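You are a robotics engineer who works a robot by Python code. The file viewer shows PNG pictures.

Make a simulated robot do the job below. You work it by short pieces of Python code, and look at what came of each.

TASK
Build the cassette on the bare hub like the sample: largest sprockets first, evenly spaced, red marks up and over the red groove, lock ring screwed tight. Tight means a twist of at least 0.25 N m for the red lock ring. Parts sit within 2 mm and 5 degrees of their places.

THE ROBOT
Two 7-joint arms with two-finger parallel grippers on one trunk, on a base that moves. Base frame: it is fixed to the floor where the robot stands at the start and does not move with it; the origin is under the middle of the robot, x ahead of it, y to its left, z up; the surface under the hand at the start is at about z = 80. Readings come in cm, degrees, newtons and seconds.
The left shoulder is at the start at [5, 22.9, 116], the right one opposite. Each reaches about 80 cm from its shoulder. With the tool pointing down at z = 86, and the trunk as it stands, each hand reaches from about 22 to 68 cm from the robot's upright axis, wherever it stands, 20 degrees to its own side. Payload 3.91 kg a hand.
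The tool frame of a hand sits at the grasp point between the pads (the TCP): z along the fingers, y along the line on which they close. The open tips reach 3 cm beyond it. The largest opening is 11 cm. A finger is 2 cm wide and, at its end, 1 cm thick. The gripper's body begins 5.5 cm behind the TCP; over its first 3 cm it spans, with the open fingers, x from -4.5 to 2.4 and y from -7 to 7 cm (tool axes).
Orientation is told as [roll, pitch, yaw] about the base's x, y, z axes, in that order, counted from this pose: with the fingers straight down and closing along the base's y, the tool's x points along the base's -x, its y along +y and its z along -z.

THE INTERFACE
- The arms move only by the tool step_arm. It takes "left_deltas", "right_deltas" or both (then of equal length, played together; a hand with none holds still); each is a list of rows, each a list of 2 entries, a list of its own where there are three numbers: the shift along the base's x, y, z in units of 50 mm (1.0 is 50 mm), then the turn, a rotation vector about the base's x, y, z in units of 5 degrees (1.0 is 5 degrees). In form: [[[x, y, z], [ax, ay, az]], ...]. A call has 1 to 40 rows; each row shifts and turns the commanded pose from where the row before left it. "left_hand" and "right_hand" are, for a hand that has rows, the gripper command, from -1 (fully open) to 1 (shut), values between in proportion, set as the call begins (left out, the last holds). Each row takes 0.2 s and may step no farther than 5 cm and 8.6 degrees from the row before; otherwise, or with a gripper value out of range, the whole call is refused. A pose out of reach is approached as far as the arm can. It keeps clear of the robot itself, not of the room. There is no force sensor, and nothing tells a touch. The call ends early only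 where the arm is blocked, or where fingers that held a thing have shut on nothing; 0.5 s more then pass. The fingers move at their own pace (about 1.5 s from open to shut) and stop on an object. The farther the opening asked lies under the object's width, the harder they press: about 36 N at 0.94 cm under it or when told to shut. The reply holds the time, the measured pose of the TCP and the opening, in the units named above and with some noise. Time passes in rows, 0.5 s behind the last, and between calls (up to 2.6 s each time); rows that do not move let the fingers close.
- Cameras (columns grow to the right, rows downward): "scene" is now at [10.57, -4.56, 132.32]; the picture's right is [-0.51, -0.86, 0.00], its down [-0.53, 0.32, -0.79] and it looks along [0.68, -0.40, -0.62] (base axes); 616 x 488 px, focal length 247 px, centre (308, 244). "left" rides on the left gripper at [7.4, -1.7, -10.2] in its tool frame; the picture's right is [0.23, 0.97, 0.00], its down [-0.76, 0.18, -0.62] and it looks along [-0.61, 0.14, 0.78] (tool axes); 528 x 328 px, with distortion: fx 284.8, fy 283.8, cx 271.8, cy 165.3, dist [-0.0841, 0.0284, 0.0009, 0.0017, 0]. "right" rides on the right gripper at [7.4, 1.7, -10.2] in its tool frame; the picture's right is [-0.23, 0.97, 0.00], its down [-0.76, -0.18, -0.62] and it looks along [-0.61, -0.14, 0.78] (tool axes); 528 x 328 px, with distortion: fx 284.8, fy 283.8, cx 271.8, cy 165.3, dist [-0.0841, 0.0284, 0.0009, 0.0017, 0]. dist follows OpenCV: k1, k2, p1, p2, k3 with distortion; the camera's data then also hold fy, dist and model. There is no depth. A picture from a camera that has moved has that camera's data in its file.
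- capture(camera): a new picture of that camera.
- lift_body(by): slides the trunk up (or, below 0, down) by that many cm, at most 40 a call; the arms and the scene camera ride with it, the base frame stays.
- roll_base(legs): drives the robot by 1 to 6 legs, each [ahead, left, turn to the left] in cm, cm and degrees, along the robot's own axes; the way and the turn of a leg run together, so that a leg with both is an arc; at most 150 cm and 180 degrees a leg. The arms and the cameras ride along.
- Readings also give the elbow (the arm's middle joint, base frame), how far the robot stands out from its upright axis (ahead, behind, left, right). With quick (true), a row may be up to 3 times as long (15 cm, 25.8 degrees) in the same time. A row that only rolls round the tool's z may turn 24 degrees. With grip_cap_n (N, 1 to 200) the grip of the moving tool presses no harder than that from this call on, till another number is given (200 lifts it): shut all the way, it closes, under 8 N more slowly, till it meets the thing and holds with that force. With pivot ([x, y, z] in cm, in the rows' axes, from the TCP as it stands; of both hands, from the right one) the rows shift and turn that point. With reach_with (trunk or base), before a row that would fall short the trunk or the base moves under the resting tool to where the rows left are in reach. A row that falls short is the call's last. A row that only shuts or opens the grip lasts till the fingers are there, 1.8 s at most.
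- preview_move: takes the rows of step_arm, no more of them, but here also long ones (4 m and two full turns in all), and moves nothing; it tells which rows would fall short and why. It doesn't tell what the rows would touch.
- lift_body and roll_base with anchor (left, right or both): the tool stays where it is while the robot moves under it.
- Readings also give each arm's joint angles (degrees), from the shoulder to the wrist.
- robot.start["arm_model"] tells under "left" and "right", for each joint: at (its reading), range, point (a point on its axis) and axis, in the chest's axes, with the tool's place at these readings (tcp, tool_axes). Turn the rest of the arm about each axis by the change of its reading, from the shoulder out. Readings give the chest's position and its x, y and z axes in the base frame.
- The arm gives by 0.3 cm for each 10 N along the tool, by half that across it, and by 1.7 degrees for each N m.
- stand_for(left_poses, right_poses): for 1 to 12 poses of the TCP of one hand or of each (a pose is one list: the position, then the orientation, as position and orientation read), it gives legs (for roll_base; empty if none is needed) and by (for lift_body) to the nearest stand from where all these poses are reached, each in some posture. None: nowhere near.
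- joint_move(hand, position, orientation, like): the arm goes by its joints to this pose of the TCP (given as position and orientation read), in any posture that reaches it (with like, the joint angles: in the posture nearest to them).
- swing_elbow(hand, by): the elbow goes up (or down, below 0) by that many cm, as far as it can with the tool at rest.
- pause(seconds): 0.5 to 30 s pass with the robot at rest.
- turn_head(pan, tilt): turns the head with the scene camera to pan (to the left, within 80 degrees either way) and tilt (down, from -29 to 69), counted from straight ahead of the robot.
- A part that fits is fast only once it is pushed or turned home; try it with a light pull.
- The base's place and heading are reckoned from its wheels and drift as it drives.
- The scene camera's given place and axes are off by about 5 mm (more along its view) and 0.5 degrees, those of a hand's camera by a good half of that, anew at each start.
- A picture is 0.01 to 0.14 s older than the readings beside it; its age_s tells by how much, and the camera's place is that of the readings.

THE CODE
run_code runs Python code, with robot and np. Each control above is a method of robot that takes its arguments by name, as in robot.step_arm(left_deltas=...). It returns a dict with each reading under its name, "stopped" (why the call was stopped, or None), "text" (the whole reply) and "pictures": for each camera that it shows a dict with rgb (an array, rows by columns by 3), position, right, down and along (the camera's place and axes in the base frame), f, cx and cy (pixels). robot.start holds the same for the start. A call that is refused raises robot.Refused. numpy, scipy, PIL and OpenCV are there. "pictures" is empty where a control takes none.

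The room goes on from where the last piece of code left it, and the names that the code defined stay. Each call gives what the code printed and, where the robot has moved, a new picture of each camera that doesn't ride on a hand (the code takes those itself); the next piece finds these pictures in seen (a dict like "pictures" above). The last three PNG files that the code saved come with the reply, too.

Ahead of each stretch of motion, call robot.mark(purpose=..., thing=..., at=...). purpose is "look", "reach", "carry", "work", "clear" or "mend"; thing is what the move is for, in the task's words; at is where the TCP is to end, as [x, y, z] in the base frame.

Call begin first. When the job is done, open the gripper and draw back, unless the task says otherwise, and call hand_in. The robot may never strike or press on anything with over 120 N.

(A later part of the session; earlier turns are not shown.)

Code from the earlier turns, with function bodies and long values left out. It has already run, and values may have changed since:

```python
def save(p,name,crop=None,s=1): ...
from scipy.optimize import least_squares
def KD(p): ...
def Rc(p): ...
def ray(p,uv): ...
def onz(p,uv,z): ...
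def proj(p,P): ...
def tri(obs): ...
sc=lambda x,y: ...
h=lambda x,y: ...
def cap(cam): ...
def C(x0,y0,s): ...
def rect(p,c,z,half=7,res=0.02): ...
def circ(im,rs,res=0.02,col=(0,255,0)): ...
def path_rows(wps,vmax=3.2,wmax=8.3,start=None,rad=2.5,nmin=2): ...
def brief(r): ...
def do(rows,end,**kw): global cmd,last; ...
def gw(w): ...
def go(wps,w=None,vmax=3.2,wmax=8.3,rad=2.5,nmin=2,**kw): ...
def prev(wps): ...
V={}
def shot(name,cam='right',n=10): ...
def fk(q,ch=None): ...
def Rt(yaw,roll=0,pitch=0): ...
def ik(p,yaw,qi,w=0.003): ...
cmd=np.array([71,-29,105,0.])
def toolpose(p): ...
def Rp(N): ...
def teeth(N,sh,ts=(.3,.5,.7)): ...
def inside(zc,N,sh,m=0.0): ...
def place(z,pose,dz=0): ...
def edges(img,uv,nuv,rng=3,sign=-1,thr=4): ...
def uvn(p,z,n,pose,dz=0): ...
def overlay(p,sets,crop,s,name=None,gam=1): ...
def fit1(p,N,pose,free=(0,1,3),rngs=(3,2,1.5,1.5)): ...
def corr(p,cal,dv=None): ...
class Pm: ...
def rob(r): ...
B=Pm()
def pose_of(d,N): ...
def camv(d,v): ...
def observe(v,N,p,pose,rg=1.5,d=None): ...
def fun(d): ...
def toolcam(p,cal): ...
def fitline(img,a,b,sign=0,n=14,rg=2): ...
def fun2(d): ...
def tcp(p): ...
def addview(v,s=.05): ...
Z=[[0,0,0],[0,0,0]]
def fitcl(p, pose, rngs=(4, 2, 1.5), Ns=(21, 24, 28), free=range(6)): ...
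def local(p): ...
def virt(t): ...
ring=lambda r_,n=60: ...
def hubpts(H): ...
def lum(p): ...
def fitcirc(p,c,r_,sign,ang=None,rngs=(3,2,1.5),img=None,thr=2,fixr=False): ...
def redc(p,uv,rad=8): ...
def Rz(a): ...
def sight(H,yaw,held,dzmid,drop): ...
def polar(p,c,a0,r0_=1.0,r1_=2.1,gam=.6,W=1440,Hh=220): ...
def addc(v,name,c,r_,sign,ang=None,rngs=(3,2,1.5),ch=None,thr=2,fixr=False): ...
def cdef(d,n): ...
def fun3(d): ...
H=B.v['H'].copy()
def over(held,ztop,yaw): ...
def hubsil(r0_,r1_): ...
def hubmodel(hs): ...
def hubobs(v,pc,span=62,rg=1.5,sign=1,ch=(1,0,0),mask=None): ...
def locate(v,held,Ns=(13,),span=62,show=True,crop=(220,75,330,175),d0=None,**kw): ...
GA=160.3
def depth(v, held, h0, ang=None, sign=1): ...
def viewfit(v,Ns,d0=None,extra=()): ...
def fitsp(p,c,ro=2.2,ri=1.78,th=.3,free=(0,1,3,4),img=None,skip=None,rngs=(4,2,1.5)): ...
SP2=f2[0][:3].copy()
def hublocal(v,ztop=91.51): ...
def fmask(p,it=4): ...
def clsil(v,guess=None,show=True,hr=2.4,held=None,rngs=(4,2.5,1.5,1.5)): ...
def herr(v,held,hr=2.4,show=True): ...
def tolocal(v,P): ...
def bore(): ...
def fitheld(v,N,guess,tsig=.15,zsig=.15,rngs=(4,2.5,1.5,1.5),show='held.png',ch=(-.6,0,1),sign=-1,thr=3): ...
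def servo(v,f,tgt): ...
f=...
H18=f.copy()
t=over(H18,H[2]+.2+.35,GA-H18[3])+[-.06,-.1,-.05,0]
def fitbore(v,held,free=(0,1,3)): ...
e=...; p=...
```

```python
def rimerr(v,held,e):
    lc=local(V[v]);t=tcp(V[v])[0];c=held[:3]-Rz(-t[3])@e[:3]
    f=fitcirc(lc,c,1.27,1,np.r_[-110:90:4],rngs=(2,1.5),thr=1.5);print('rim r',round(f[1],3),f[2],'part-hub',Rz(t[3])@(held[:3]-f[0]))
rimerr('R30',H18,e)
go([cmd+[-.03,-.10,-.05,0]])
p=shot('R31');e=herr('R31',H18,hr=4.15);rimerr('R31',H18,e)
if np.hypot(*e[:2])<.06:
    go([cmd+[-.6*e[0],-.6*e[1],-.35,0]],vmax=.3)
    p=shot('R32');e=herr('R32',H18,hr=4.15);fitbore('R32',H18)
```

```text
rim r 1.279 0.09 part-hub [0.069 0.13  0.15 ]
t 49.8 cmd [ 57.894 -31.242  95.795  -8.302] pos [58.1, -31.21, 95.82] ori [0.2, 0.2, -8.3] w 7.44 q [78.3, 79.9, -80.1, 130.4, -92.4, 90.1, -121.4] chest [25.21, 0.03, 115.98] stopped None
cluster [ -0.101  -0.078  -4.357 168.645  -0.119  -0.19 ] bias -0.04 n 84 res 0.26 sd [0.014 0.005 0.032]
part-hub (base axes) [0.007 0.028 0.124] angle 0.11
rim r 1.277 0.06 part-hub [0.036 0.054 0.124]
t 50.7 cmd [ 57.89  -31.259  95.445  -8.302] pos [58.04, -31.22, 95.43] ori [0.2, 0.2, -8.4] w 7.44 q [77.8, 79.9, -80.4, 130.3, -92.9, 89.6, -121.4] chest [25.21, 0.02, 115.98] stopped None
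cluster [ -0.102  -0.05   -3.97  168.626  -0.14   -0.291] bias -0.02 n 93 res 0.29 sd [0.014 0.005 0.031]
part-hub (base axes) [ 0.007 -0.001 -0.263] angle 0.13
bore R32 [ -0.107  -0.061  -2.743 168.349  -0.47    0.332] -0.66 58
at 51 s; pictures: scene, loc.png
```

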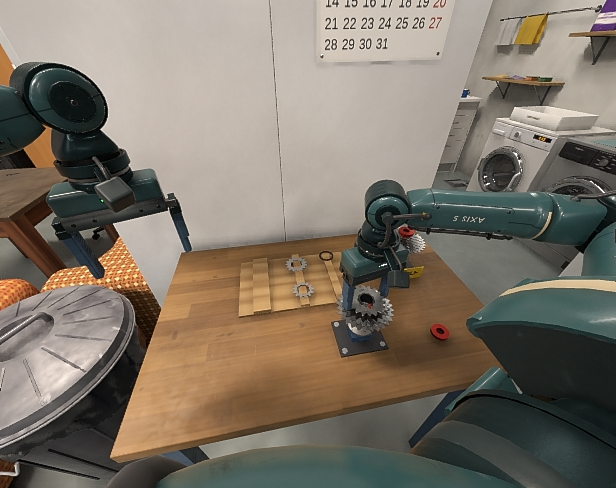

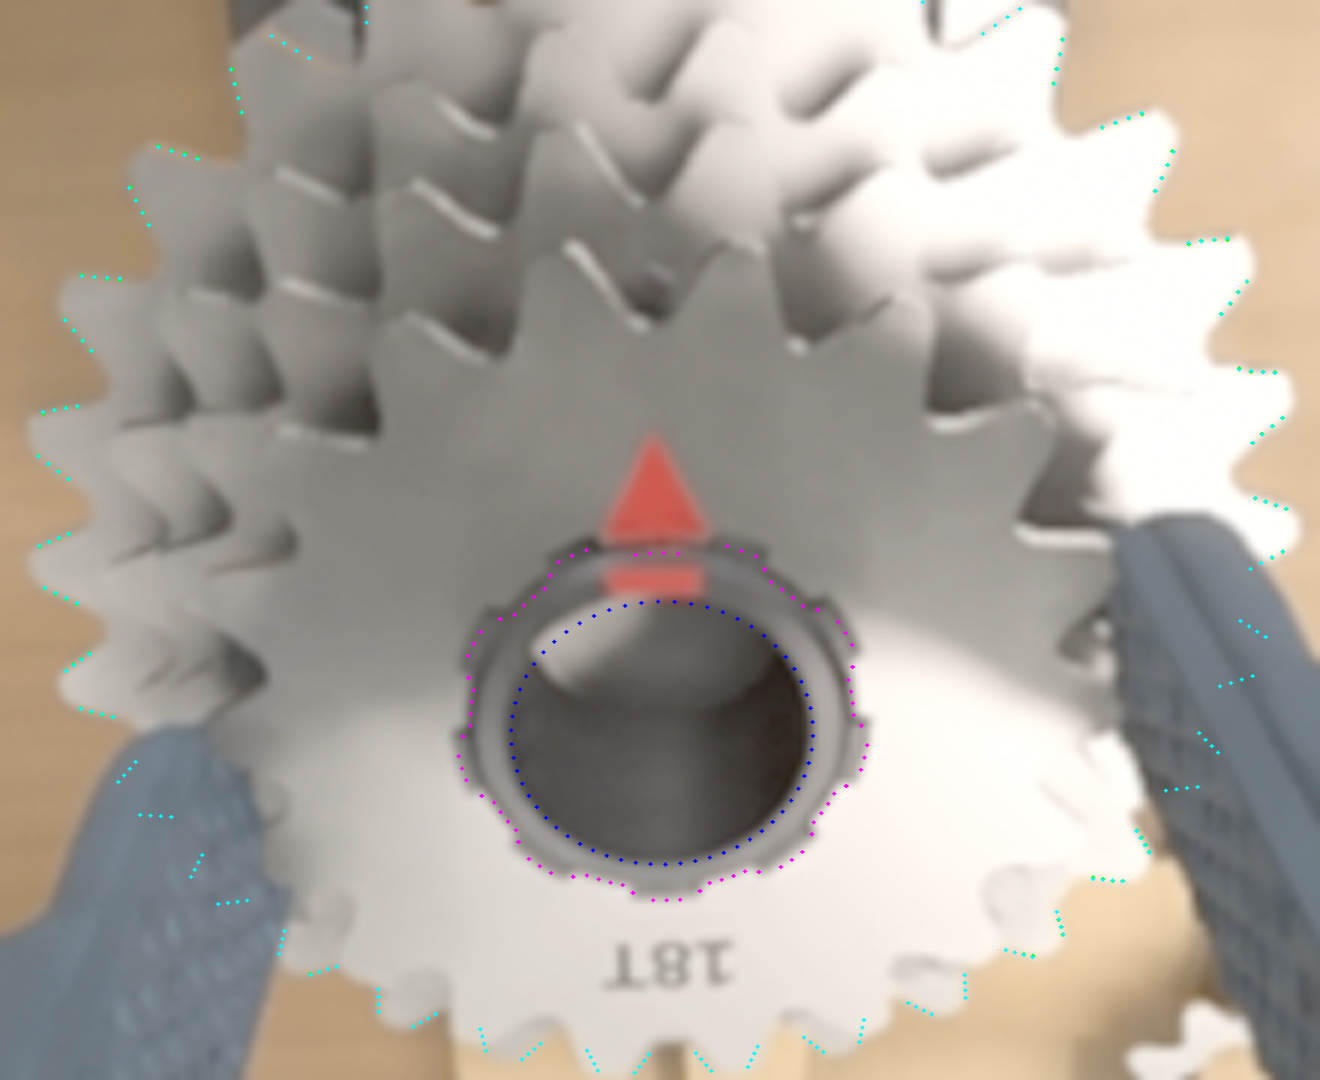

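```python
go([cmd+[-.01,-.02,-.78,0]],vmax=.5)
p=shot('R33');e=herr('R33',H18,hr=4.15);print(tcp(p),tcp(p)[0]-cmd)
f=fitheld('R33',18,H18,tsig=2,rngs=(2,1.5,1.5),ch=(0,0,1),sign=0,show=None);print(depth('R33',f,.95))
```

```text
t 51.9 cmd [ 57.88  -31.279  94.665  -8.302] pos [58.04, -31.22, 94.66] ori [0.2, 0.2, -8.4] w 7.44 q [76.8, 79.8, -80.9, 130.2, -94.0, 88.6, -121.5] chest [25.2, 0.03, 115.98] stopped None
cluster [ -0.107  -0.024  -3.276 168.628  -0.13   -0.174] bias -0.01 n 135 res 0.25 sd [0.014 0.005 0.028]
part-hub (base axes) [ 0.005 -0.027 -0.957] angle 0.12
(array([ 58.108, -31.184,  94.771,  -8.379]), array([0.118, 0.201])) [ 0.228  0.095  0.105 -0.077]
18 T [ -0.092  -0.054  -2.771 168.707  -0.509  -1.288] bias -0.01 n 112 res 0.39 sd [0.02  0.005 0.036 0.047 0.15  0.133]
(array([ 0.95 ,  0.001, -0.357]), np.int64(31))
at 52 s; pictures: scene, loc.png
```

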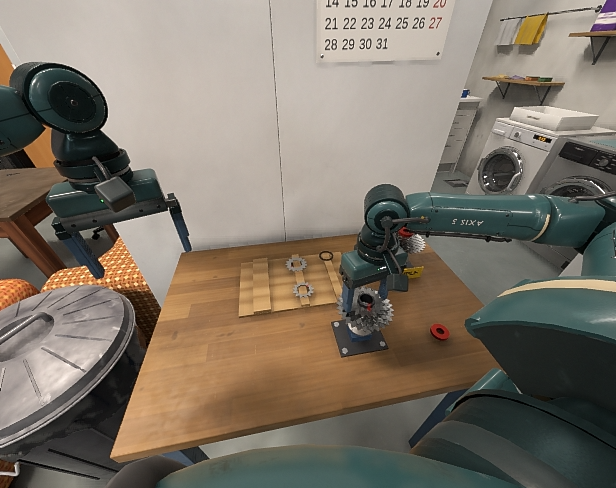

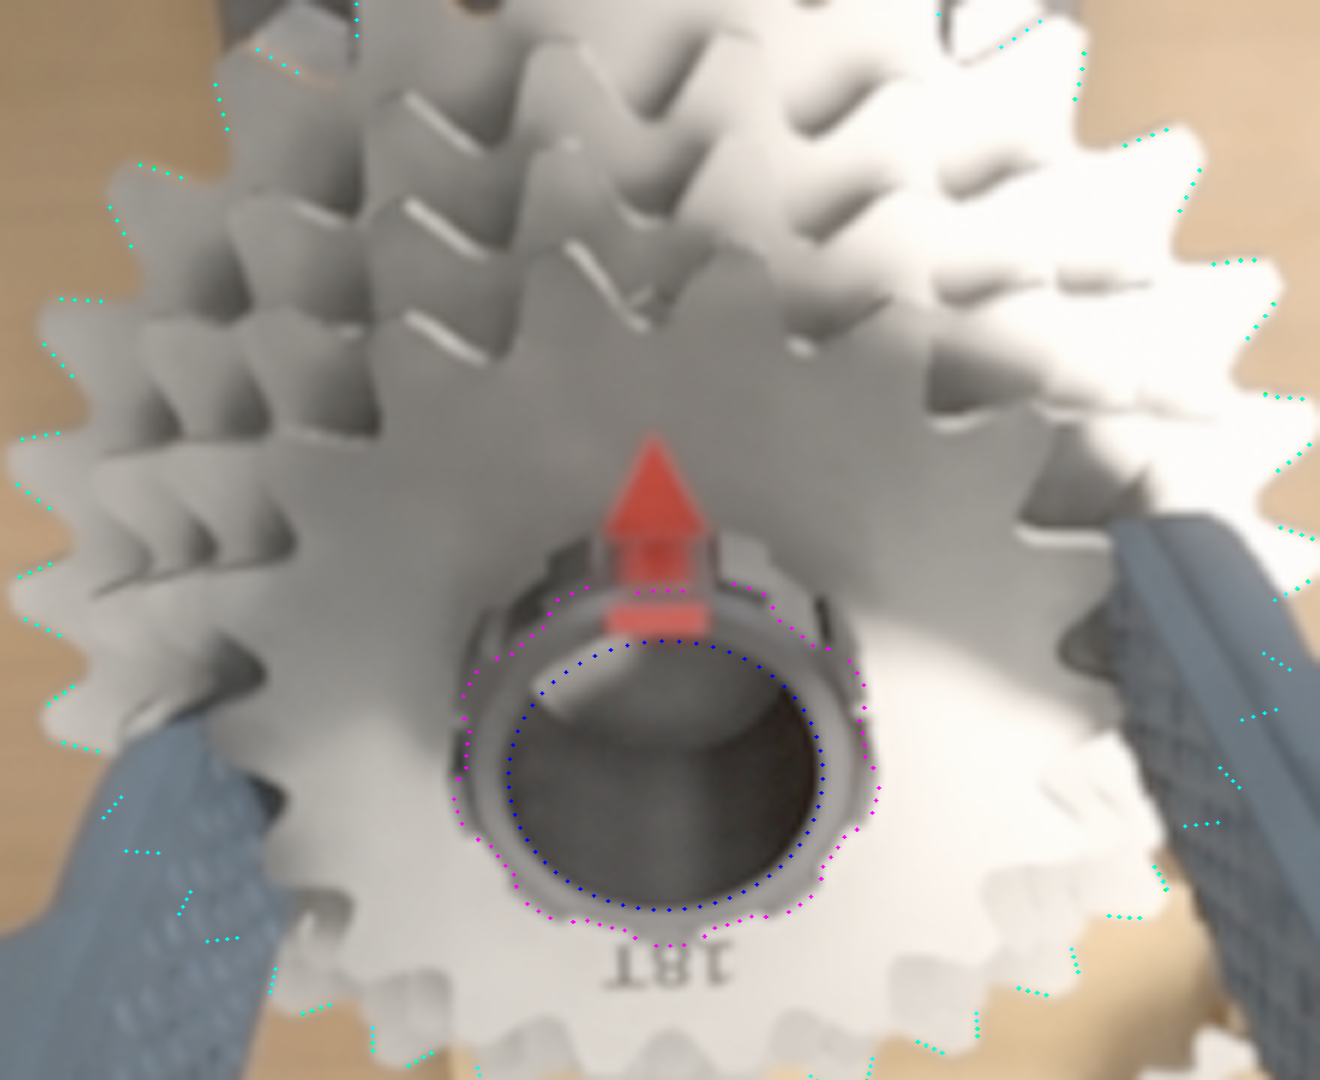

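```python
robot.mark(purpose="clear",thing="18T sprocket",at=[58.4,-31.4,98.6])
rows,end=path_rows([cmd+[0.4,-.1,3.9,0]],vmax=2.0,start=cmd+[0,0,.12,0])
do([[[0,0,.024],[0,0,0]],Z]+rows,end,right_hand=gw(9.0))
p=shot('R34');top,ps=clsil('R34',show=False)
f=fitheld('R34',18,ps+[0,0,.5,0,0,0],tsig=2,rngs=(2,1.5,1.5),ch=(0,0,1),sign=0,show=None);print(f-ps);save(p,'a.png',s=2)
robot.mark(purpose="reach",thing="second spacer",at=[84,-39.4,84.7])
go([[77,-37.3,96,-17],[83.9,-39.5,87.6,-20]],w=6.2,rad=5)
p=shot('R35');save(p,'b.png',s=2);print(tcp(p),tcp(p)[0]-cmd)
g0=tolocal('R35',[*SP2,0]);print(g0);f=fitsp(local(p),g0[:3],2.246,1.783,free=(0,1,2));print(f)
```

```text
t 54.1 cmd [ 58.28  -31.379  98.565  -8.302] pos [58.3, -31.27, 98.37] ori [0.2, 0.2, -8.3] w 9.0 q [84.5, 79.4, -81.2, 129.5, -88.4, 93.3, -121.7] chest [25.12, -0.0, 116.07] stopped None
cluster [ -0.508  -0.021  -6.965 168.622  -0.108  -0.213] bias -0.02 n 168 res 0.25 sd [0.015 0.006 0.04 ]
18 T [ -0.484  -0.067  -6.534 168.625  -0.307  -0.249] bias -0.02 n 126 res 0.41 sd [0.021 0.006 0.053 0.054 0.227 0.202]
[ 0.024 -0.046  0.431  0.003 -0.199 -0.036]
t 56.9 cmd [ 83.9 -39.5  87.6 -20. ] pos [84.01, -39.18, 87.62] ori [0.0, 0.3, -19.9] w 6.24 q [77.9, 40.8, -84.8, 49.2, -95.0, 82.2, -151.9] chest [25.22, 0.08, 116.04] stopped None
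(array([ 83.911, -39.09 ,  87.734, -19.793]), array([0.013, 0.358])) [0.011 0.41  0.134 0.207]
[ 0.225 -0.245 -5.864 19.793  0.     0.   ]
(array([ 0.077, -0.16 , -5.69 ,  2.246,  1.783,  0.3  ,  0.   ,  0.   ]), np.float64(0.11), 125)
at 57 s; pictures: scene, a.png, b.png
```

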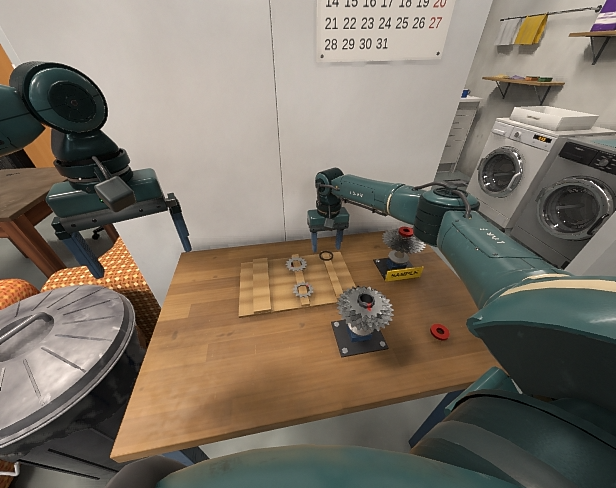

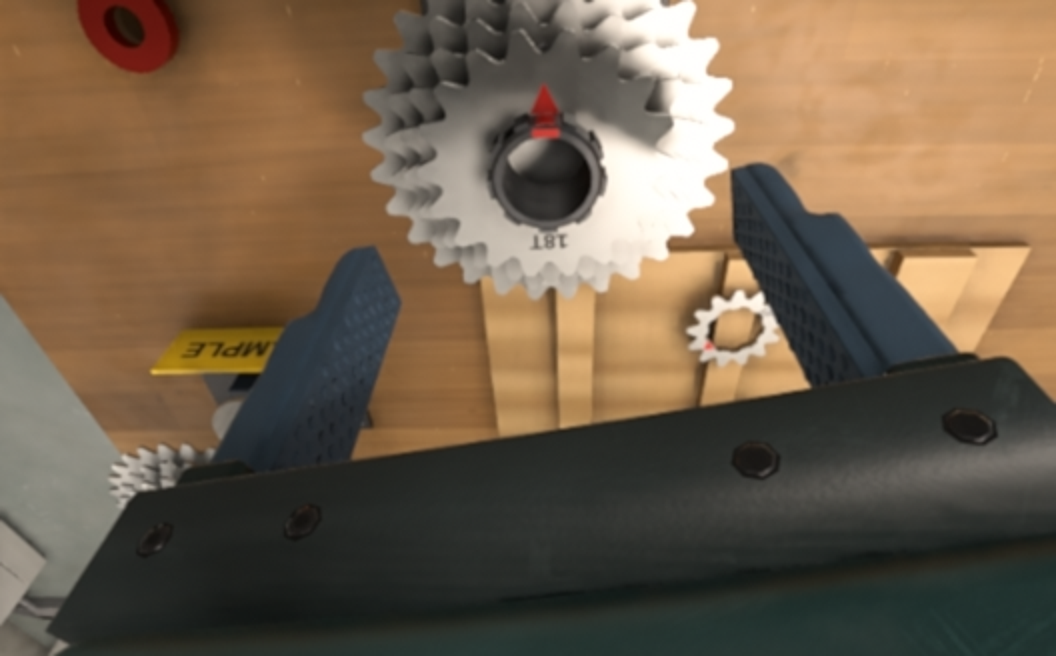

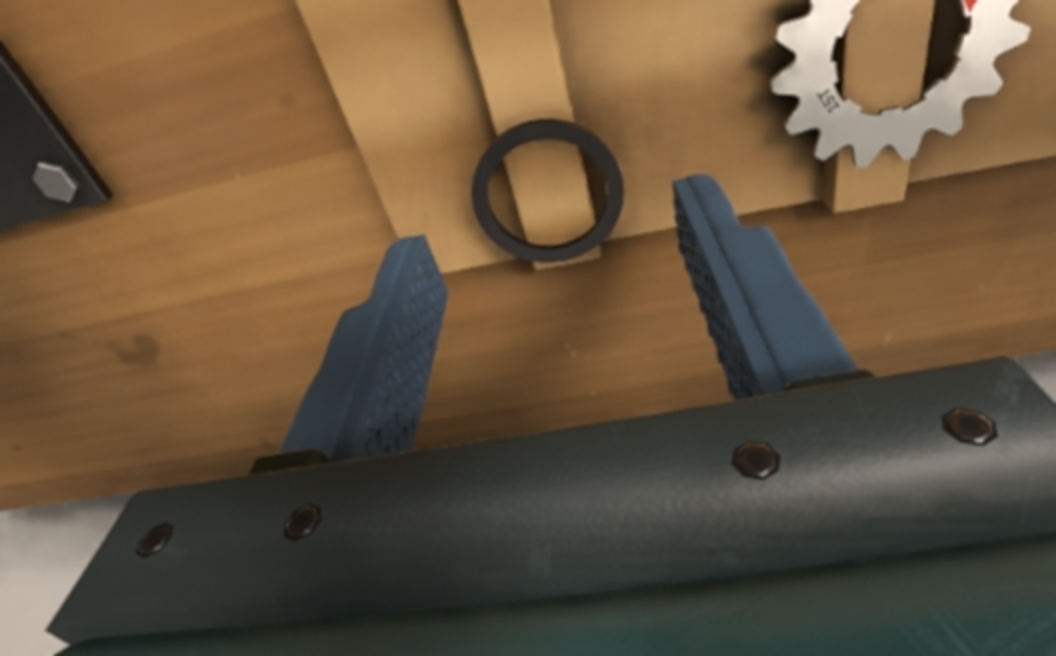

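```python
tg=np.array([0,-.035,-2.76,0]);g=servo('R35',[*f[0][:3],0],tg)+[-.08,.04,0,0]
go([g+[0,0,1.3,0],g],vmax=1.1,rad=.6)
p=shot('R36');print(tcp(p),tcp(p)[0]-cmd)
f=fitsp(local(p),tg[:3],2.246,1.783,free=(0,1,2),skip=.3);print(f)
if np.abs(f[0][:2]-tg[:2]).max()<.22 and -2.86<f[0][2]<-2.58:
    do([Z],cmd,right_hand=gw(3.5))
    p=shot('R37');f=fitsp(local(p),f[0][:3],2.246,1.783,free=(0,1,2,6,7),skip=.45);print(f)
save(p,'a.png',s=2)
```

```text
t 58.8 cmd [ 83.85  -39.603  84.67  -20.   ] pos [83.86, -39.57, 84.68] ori [0.0, 0.2, -19.9] w 6.24 q [75.2, 39.3, -85.0, 45.9, -95.1, 79.0, -153.6] chest [25.21, 0.08, 116.04] stopped None
(array([ 83.911, -39.59 ,  84.704, -19.83 ]), array([-0.027,  0.206])) [0.061 0.013 0.035 0.17 ]
(array([-0.035,  0.12 , -2.791,  2.246,  1.783,  0.3  ,  0.   ,  0.   ]), np.float64(0.1), 98)
t 59.6 cmd [ 83.85  -39.603  84.67  -20.   ] pos [83.86, -39.57, 84.69] ori [0.0, 0.2, -19.9] w 4.39 q [75.2, 39.3, -85.0, 46.0, -95.1, 79.1, -153.6] chest [25.22, 0.08, 116.04] stopped None
(array([-0.036, -0.033, -2.789,  2.246,  1.783,  0.3  , -0.255,  0.096]), np.float64(0.14), 92)
at 60 s; pictures: scene, a.png
```

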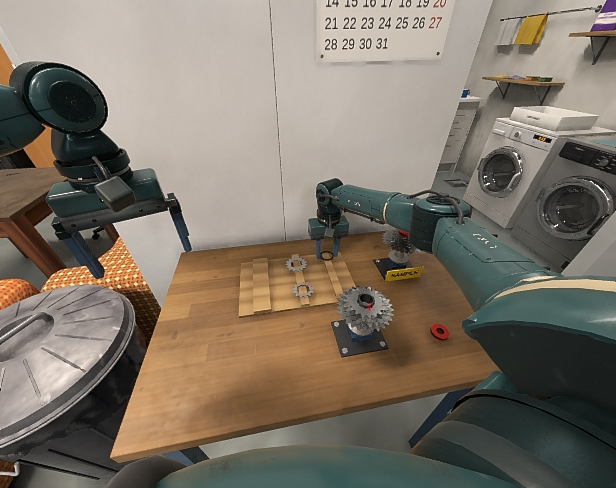

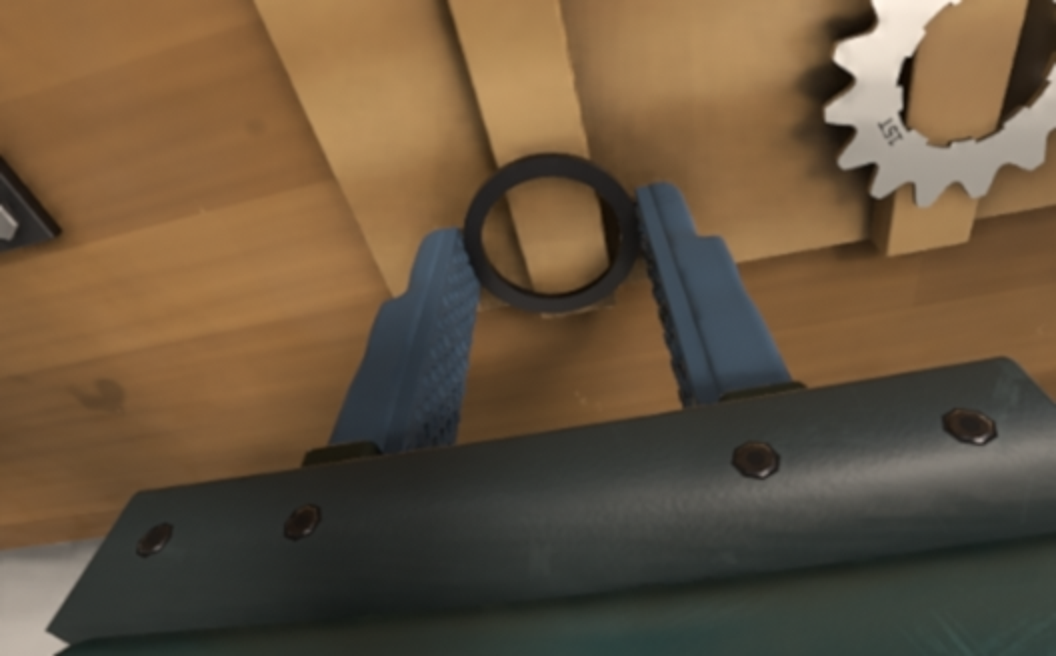

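```python
HSP=np.r_[f[0][:3],0]
robot.mark(purpose="carry",thing="second spacer onto the hub",at=[57.8,-31.3,95.3])
def hover(held,pc_,ztop,yaw): return np.r_[np.r_[pc_,ztop]-Rz(yaw)@np.array(held[:3]),yaw]
t=hover(HSP,[57.73,-31.33],H[2]+.3+.2,-28)
go([cmd+[-.6,0.1,5,0],[69,-34.7,99.2,-25],t+[0,0,2.6,0],t],vmax=2.8,rad=3)
p=shot('R38');print(tcp(p),tcp(p)[0]-cmd)
e=herr('R38',HSP);print(fitsp(local(p),HSP[:3],2.246,1.783,free=(0,1,2,6,7),skip=.45,rngs=(2,1.5)));rimerr('R38',HSP,e)
```

```text
t 63.0 cmd [ 57.777 -31.318  96.289 -28.   ] pos [57.73, -31.38, 96.09] ori [0.0, 0.2, -27.8] w 4.39 q [79.0, 80.7, -79.9, 131.0, -91.7, 90.6, -102.0] chest [25.21, 0.07, 116.04] stopped None
(array([ 57.753, -31.305,  96.389, -27.839]), array([0.087, 0.219])) [-0.024  0.013  0.1    0.161]
cluster [  0.119   0.176  -4.786 188.116  -0.109  -0.131] bias 0.01 n 138 res 0.3 sd [0.015 0.005 0.033]
part-hub (base axes) [-0.233 -0.116  0.507] angle 171.88
(array([ 0.018, -0.021, -2.902,  2.246,  1.783,  0.3  , -1.358, -1.236]), np.float64(0.12), 72)
rim r 1.297 0.09 part-hub [-0.206 -0.105  0.507]
at 63 s; pictures: scene, loc.png
```

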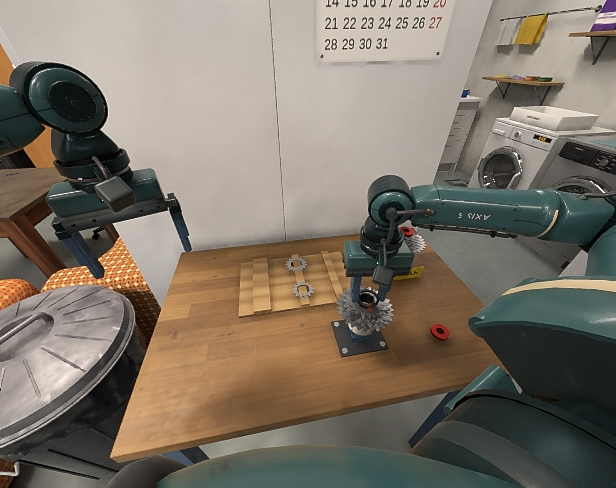

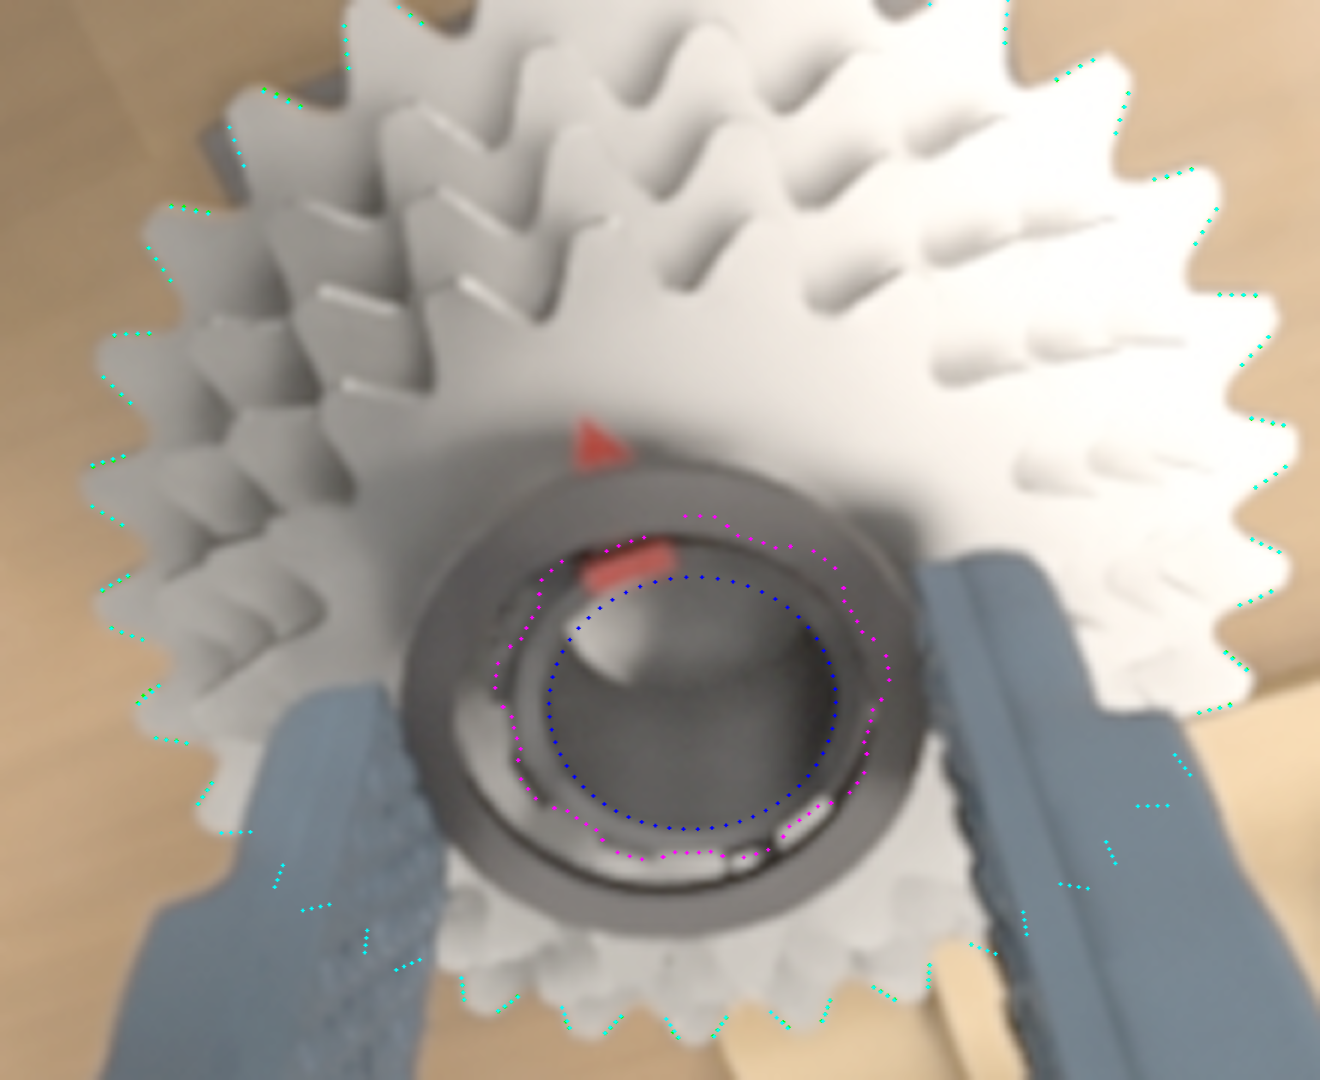

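```python
lc=local(p);print((proj(lc,place(ring(2.246),HSP))[:,1].max()+.5)*6,(proj(lc,place(ring(2.246),HSP,-.3))[:,1].min()+.5)*6)
HB=np.array([.027,.02,0,0])   # hub axis against the seated cluster's centre
e=e+HB
go([cmd+[-.72*e[0],-.72*e[1],.33-e[2],0]])
p=shot('R39');e=herr('R39',HSP);rimerr('R39',HSP,e);e=e+HB
if np.hypot(*e[:2])<.06:
    go([cmd+[-.6*e[0],-.6*e[1],-.45,0]],vmax=.3)
    p=shot('R40');e=herr('R40',HSP)+HB
```

```text
940.1081723239745 459.74409482848205
t 63.6 cmd [ 57.925 -31.249  96.112 -28.   ] pos [57.95, -31.32, 96.15] ori [0.0, 0.2, -27.7] w 4.39 q [78.9, 80.3, -79.9, 130.8, -91.8, 90.5, -102.0] chest [25.22, 0.08, 116.04] stopped None
cluster [  0.02    0.015  -4.704 188.062  -0.074  -0.129] bias -0.04 n 141 res 0.35 sd [0.015 0.005 0.033]
part-hub (base axes) [-0.07  -0.019  0.426] angle 171.94
rim r 1.282 0.06 part-hub [-0.044  0.003  0.426]
t 64.8 cmd [ 57.952 -31.249  95.662 -28.   ] pos [58.04, -31.21, 95.57] ori [-0.1, 0.2, -27.8] w 4.39 q [78.3, 79.9, -80.3, 130.4, -92.5, 90.1, -101.9] chest [25.2, 0.06, 116.04] stopped None
cluster [ -0.052  -0.036  -4.258 188.109   0.008  -0.139] bias -0.03 n 141 res 0.29 sd [0.014 0.005 0.031]
part-hub (base axes) [ 0.019 -0.006 -0.02 ] angle 171.89
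at 65 s; pictures: scene, loc.png
```

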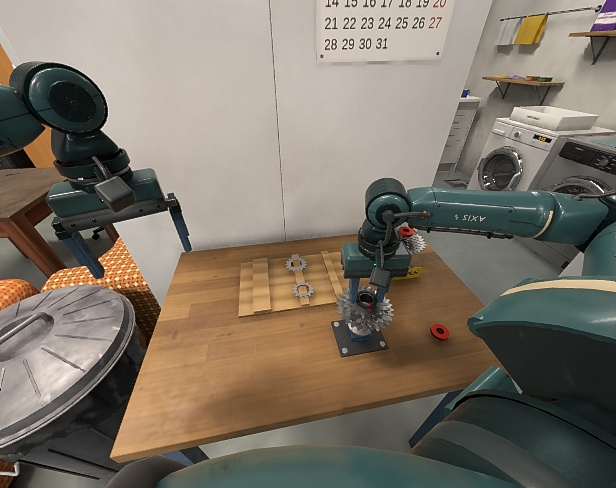

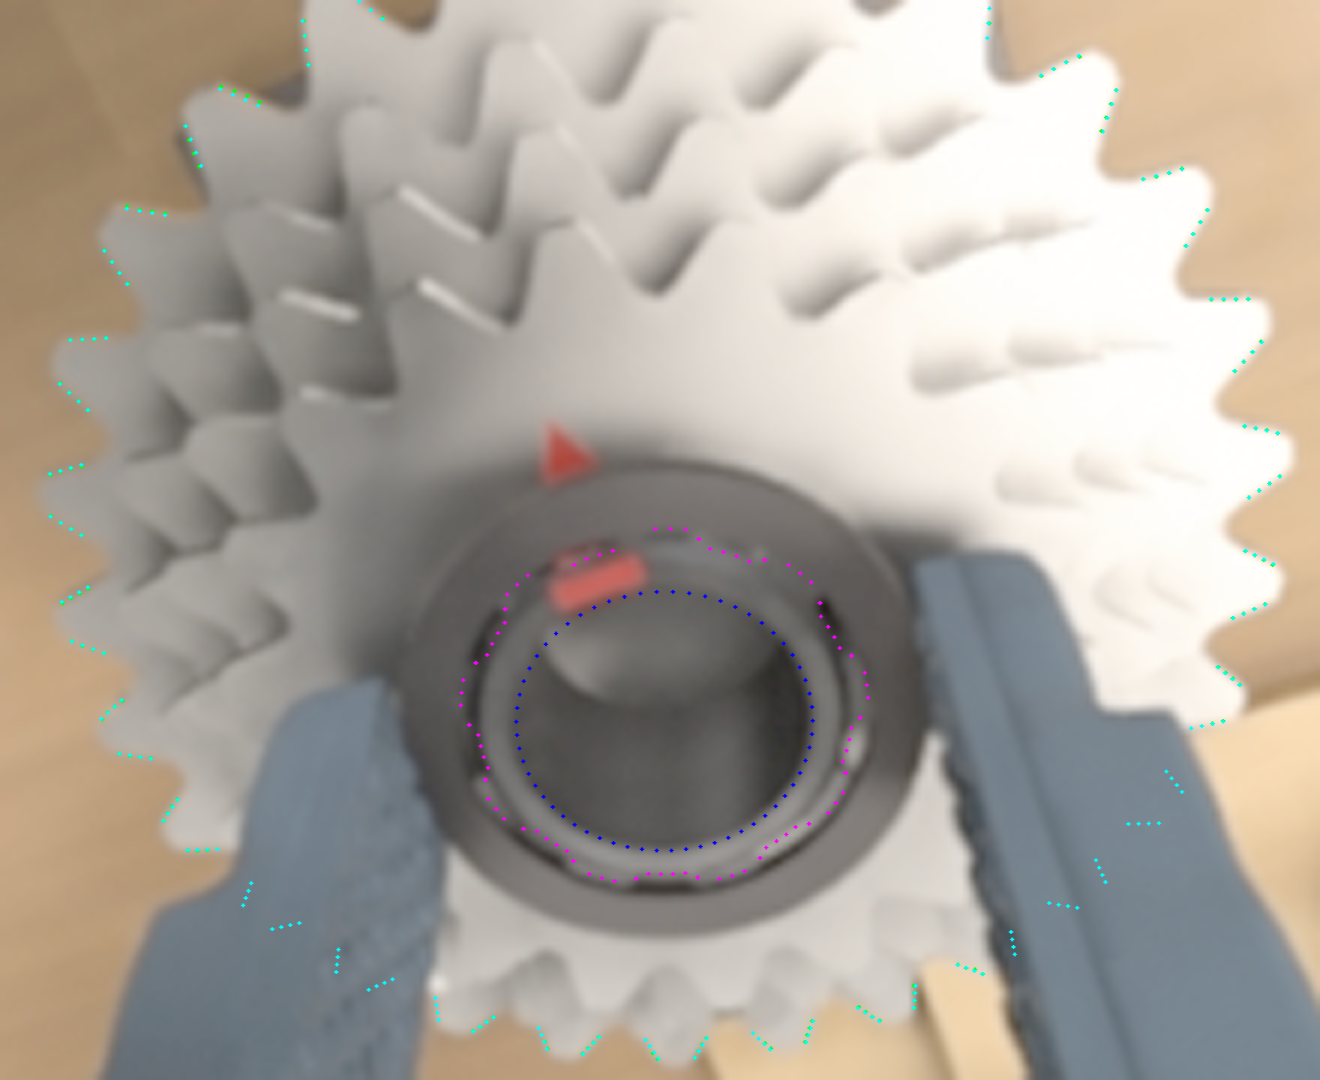

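```python
go([cmd+[-.04,-.01,-.48,0]],vmax=.45)
p=shot('R41');e=herr('R41',HSP)
if e[2]<-.4:
    robot.mark(purpose="clear",thing="second spacer",at=[58.4,-31.2,98.7])
    rows,end=path_rows([cmd+[0.4,0,3.5,-1]],vmax=2.0)
    do([Z,Z]+rows,end,right_hand=gw(8.2))
    p=shot('R42');top,ps=clsil('R42',show=False);lc=local(p)
    overlay(p,[proj(lc,place(ring(2.246),ps,.8)),proj(lc,place(ring(2.246),ps,.5))],(205,20,345,130),9,'a.png',.6)
```

```text
t 65.8 cmd [ 57.912 -31.259  95.182 -28.   ] pos [57.95, -31.26, 95.17] ori [-0.1, 0.1, -27.8] w 4.39 q [77.7, 79.9, -80.7, 130.5, -93.3, 89.4, -101.8] chest [25.19, 0.06, 116.04] stopped None
cluster [ -0.028  -0.044  -3.761 188.102   0.07   -0.081] bias -0.03 n 140 res 0.28 sd [0.014 0.004 0.029]
part-hub (base axes) [ 0.001  0.014 -0.518] angle 171.9
t 68.0 cmd [ 58.312 -31.259  98.682 -29.   ] pos [58.38, -31.31, 98.69] ori [-0.1, 0.0, -28.9] w 8.2 q [84.4, 79.4, -80.4, 129.7, -88.1, 94.0, -100.9] chest [25.13, 0.06, 116.06] stopped None
cluster [ -0.413  -0.242  -7.279 189.163   0.083  -0.034] bias -0.01 n 160 res 0.27 sd [0.015 0.006 0.041]
at 68 s; pictures: scene, loc.png, a.png
```

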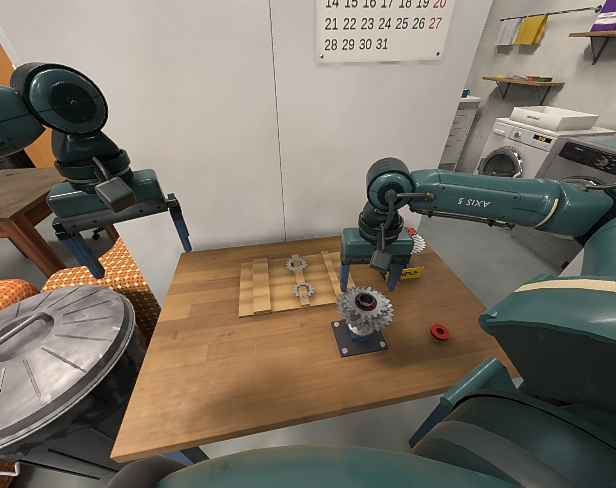

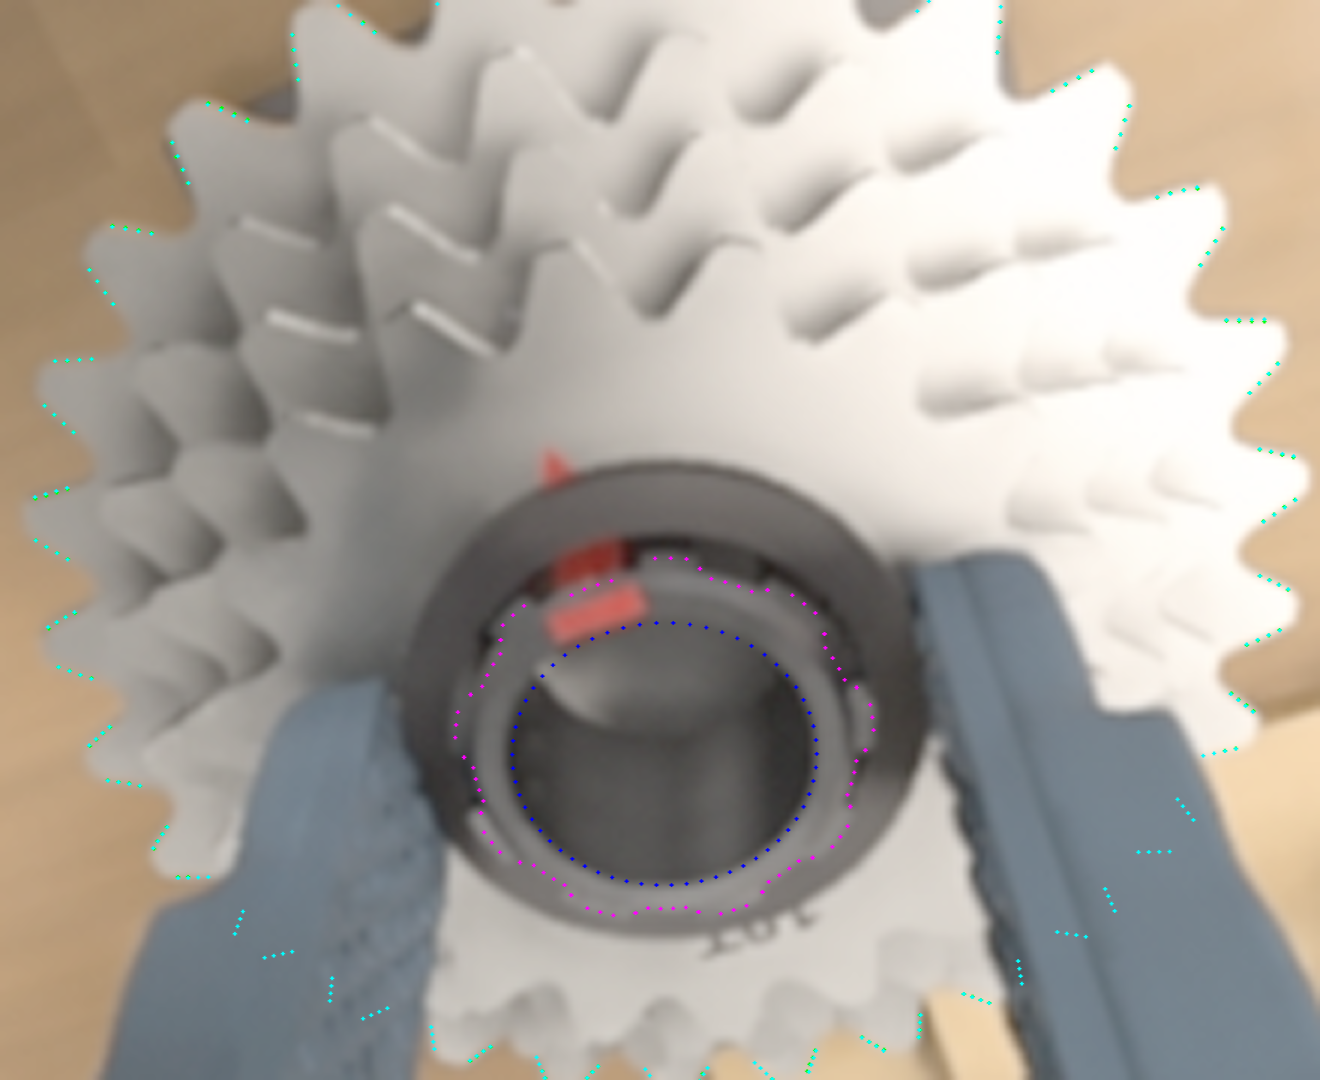

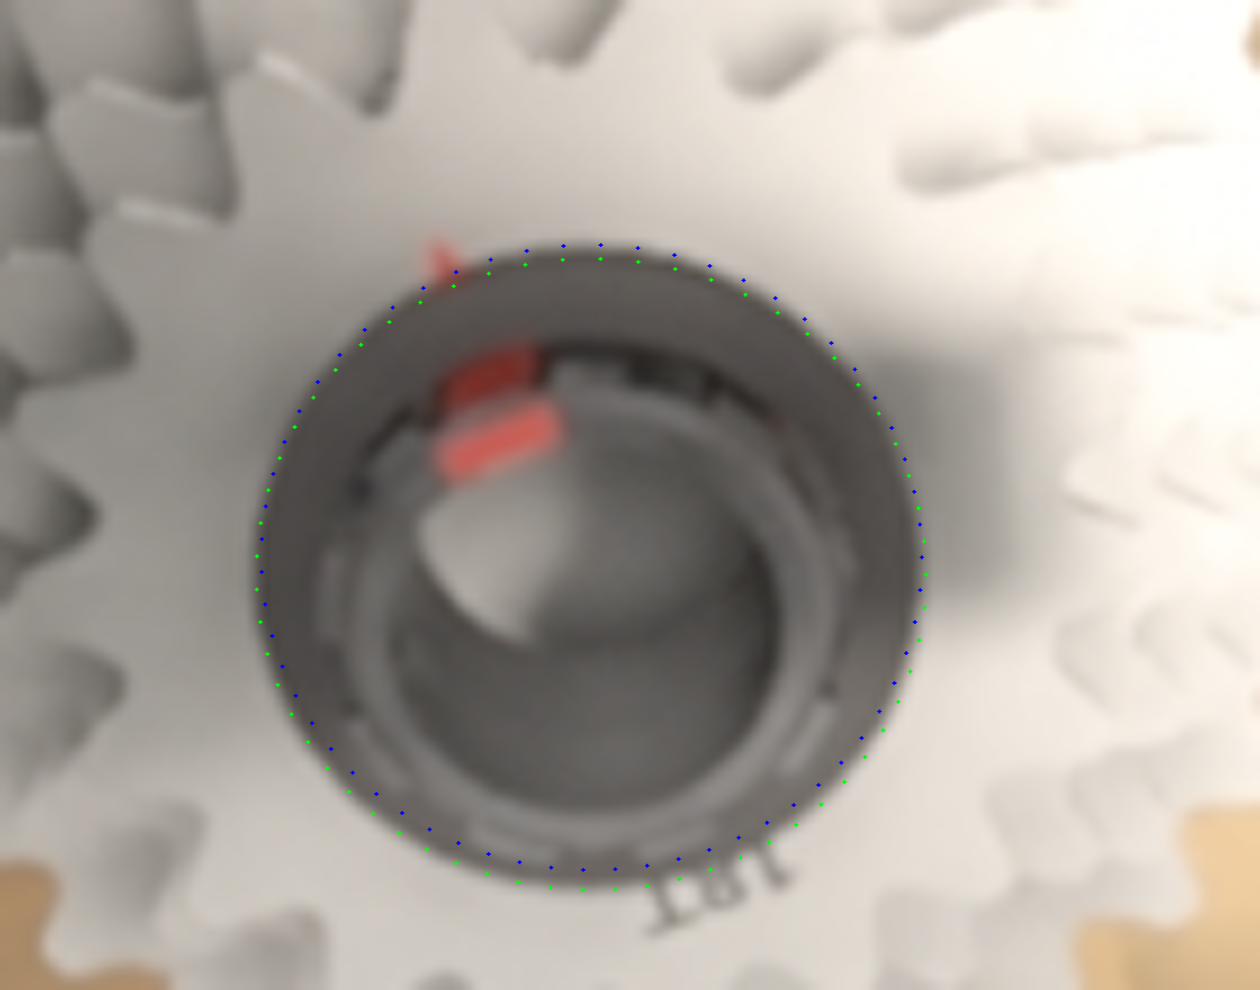

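```python
P15=B.v['p15'].copy();M15=P15[3]+108;Y15=M15-135
robot.mark(purpose="reach",thing="15T sprocket",at=[85.3,-29.4,84.6])
go([[78,-30,96,-33],[85.15,-29.5,87.5,Y15]],rad=5)
p=shot('R43');print(tcp(p),tcp(p)[0]-cmd)
g0=tolocal('R43',[*P15[:2],81.78,M15]);print(g0);f=fitheld('R43',15,g0,zsig=.08)
```

```text
t 70.9 cmd [ 85.15  -29.5    87.5   -34.784] pos [85.29, -29.52, 87.61] ori [0.0, 0.0, -34.7] w 8.2 q [78.4, 32.6, -85.6, 52.9, -96.7, 82.7, -125.0] chest [25.06, 0.11, 115.95] stopped None
(array([ 85.424, -29.453,  87.714, -34.856]), array([-0.074, -0.016])) [ 0.274  0.047  0.214 -0.071]
[ -0.134  -0.046  -5.934 135.071   0.      0.   ]
15 T [ -0.044  -0.033  -5.898 134.959  -0.019   0.058] bias 0.06 n 120 res 0.32 sd [0.022 0.005 0.05  0.05  0.122 0.121]
at 71 s; pictures: scene, held.png
```

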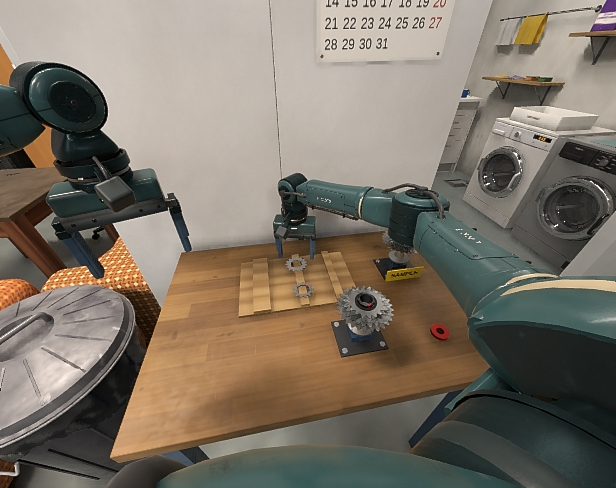

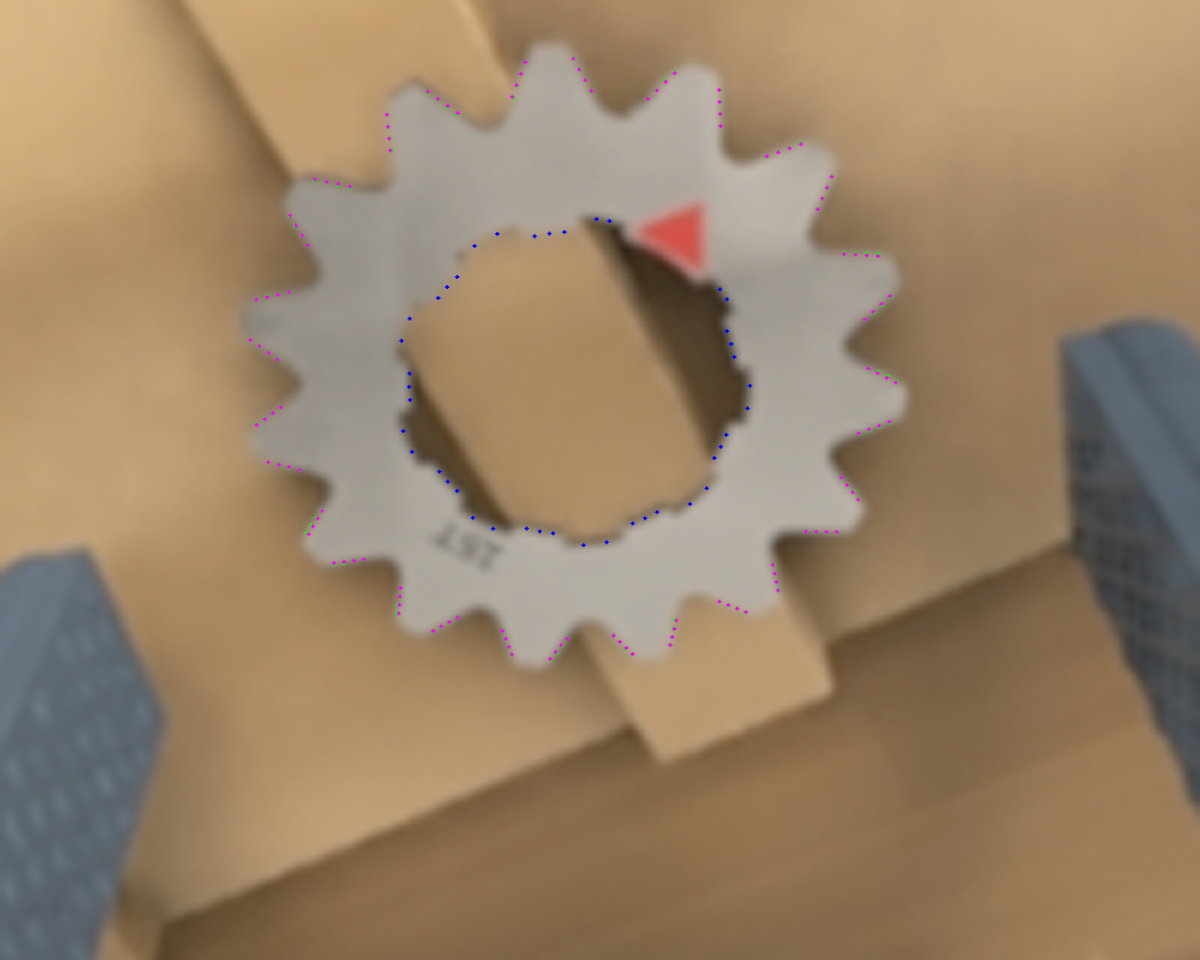

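```python
tg=np.array([0,-.035,-2.78,135]);g=servo('R43',f,tg)+[.03,0,.03,0]
go([g],vmax=1.1)
p=shot('R44');f=fitheld('R44',15,[*tg,0,0])
if np.abs(f[:2]-tg[:2]).max()<.2 and -2.87<f[2]<-2.62:
    do([Z],cmd,right_hand=gw(5.1))
    p=shot('R45');f=fitheld('R45',15,f,tsig=1)
prev([cmd+[0,0,5,0],[68,-30.5,99,10],[58,-31.2,99,25.5],[58,-31.2,95.2,25.5]])
```

```text
t 72.2 cmd [ 85.145 -29.473  84.412 -34.825] pos [85.32, -29.34, 84.48] ori [0.0, 0.0, -34.7] w 8.2 q [75.6, 31.2, -86.1, 50.2, -97.2, 79.4, -126.1] chest [25.07, 0.12, 115.95] stopped None
15 T [ -0.     -0.011  -2.717 134.92    0.036   0.083] bias 0.03 n 120 res 0.33 sd [0.023 0.005 0.042 0.046 0.105 0.104]
t 73.0 cmd [ 85.145 -29.473  84.412 -34.825] pos [85.32, -29.34, 84.47] ori [0.0, 0.0, -34.7] w 6.17 q [75.6, 31.2, -86.1, 50.2, -97.3, 79.3, -126.1] chest [25.07, 0.12, 115.95] stopped None
15 T [ -0.004  -0.038  -2.713 134.962  -0.112   0.046] bias 0.03 n 103 res 0.29 sd [0.023 0.005 0.042 0.053 0.164 0.148]
every row is in reach
at 73 s; pictures: scene, held.png
```

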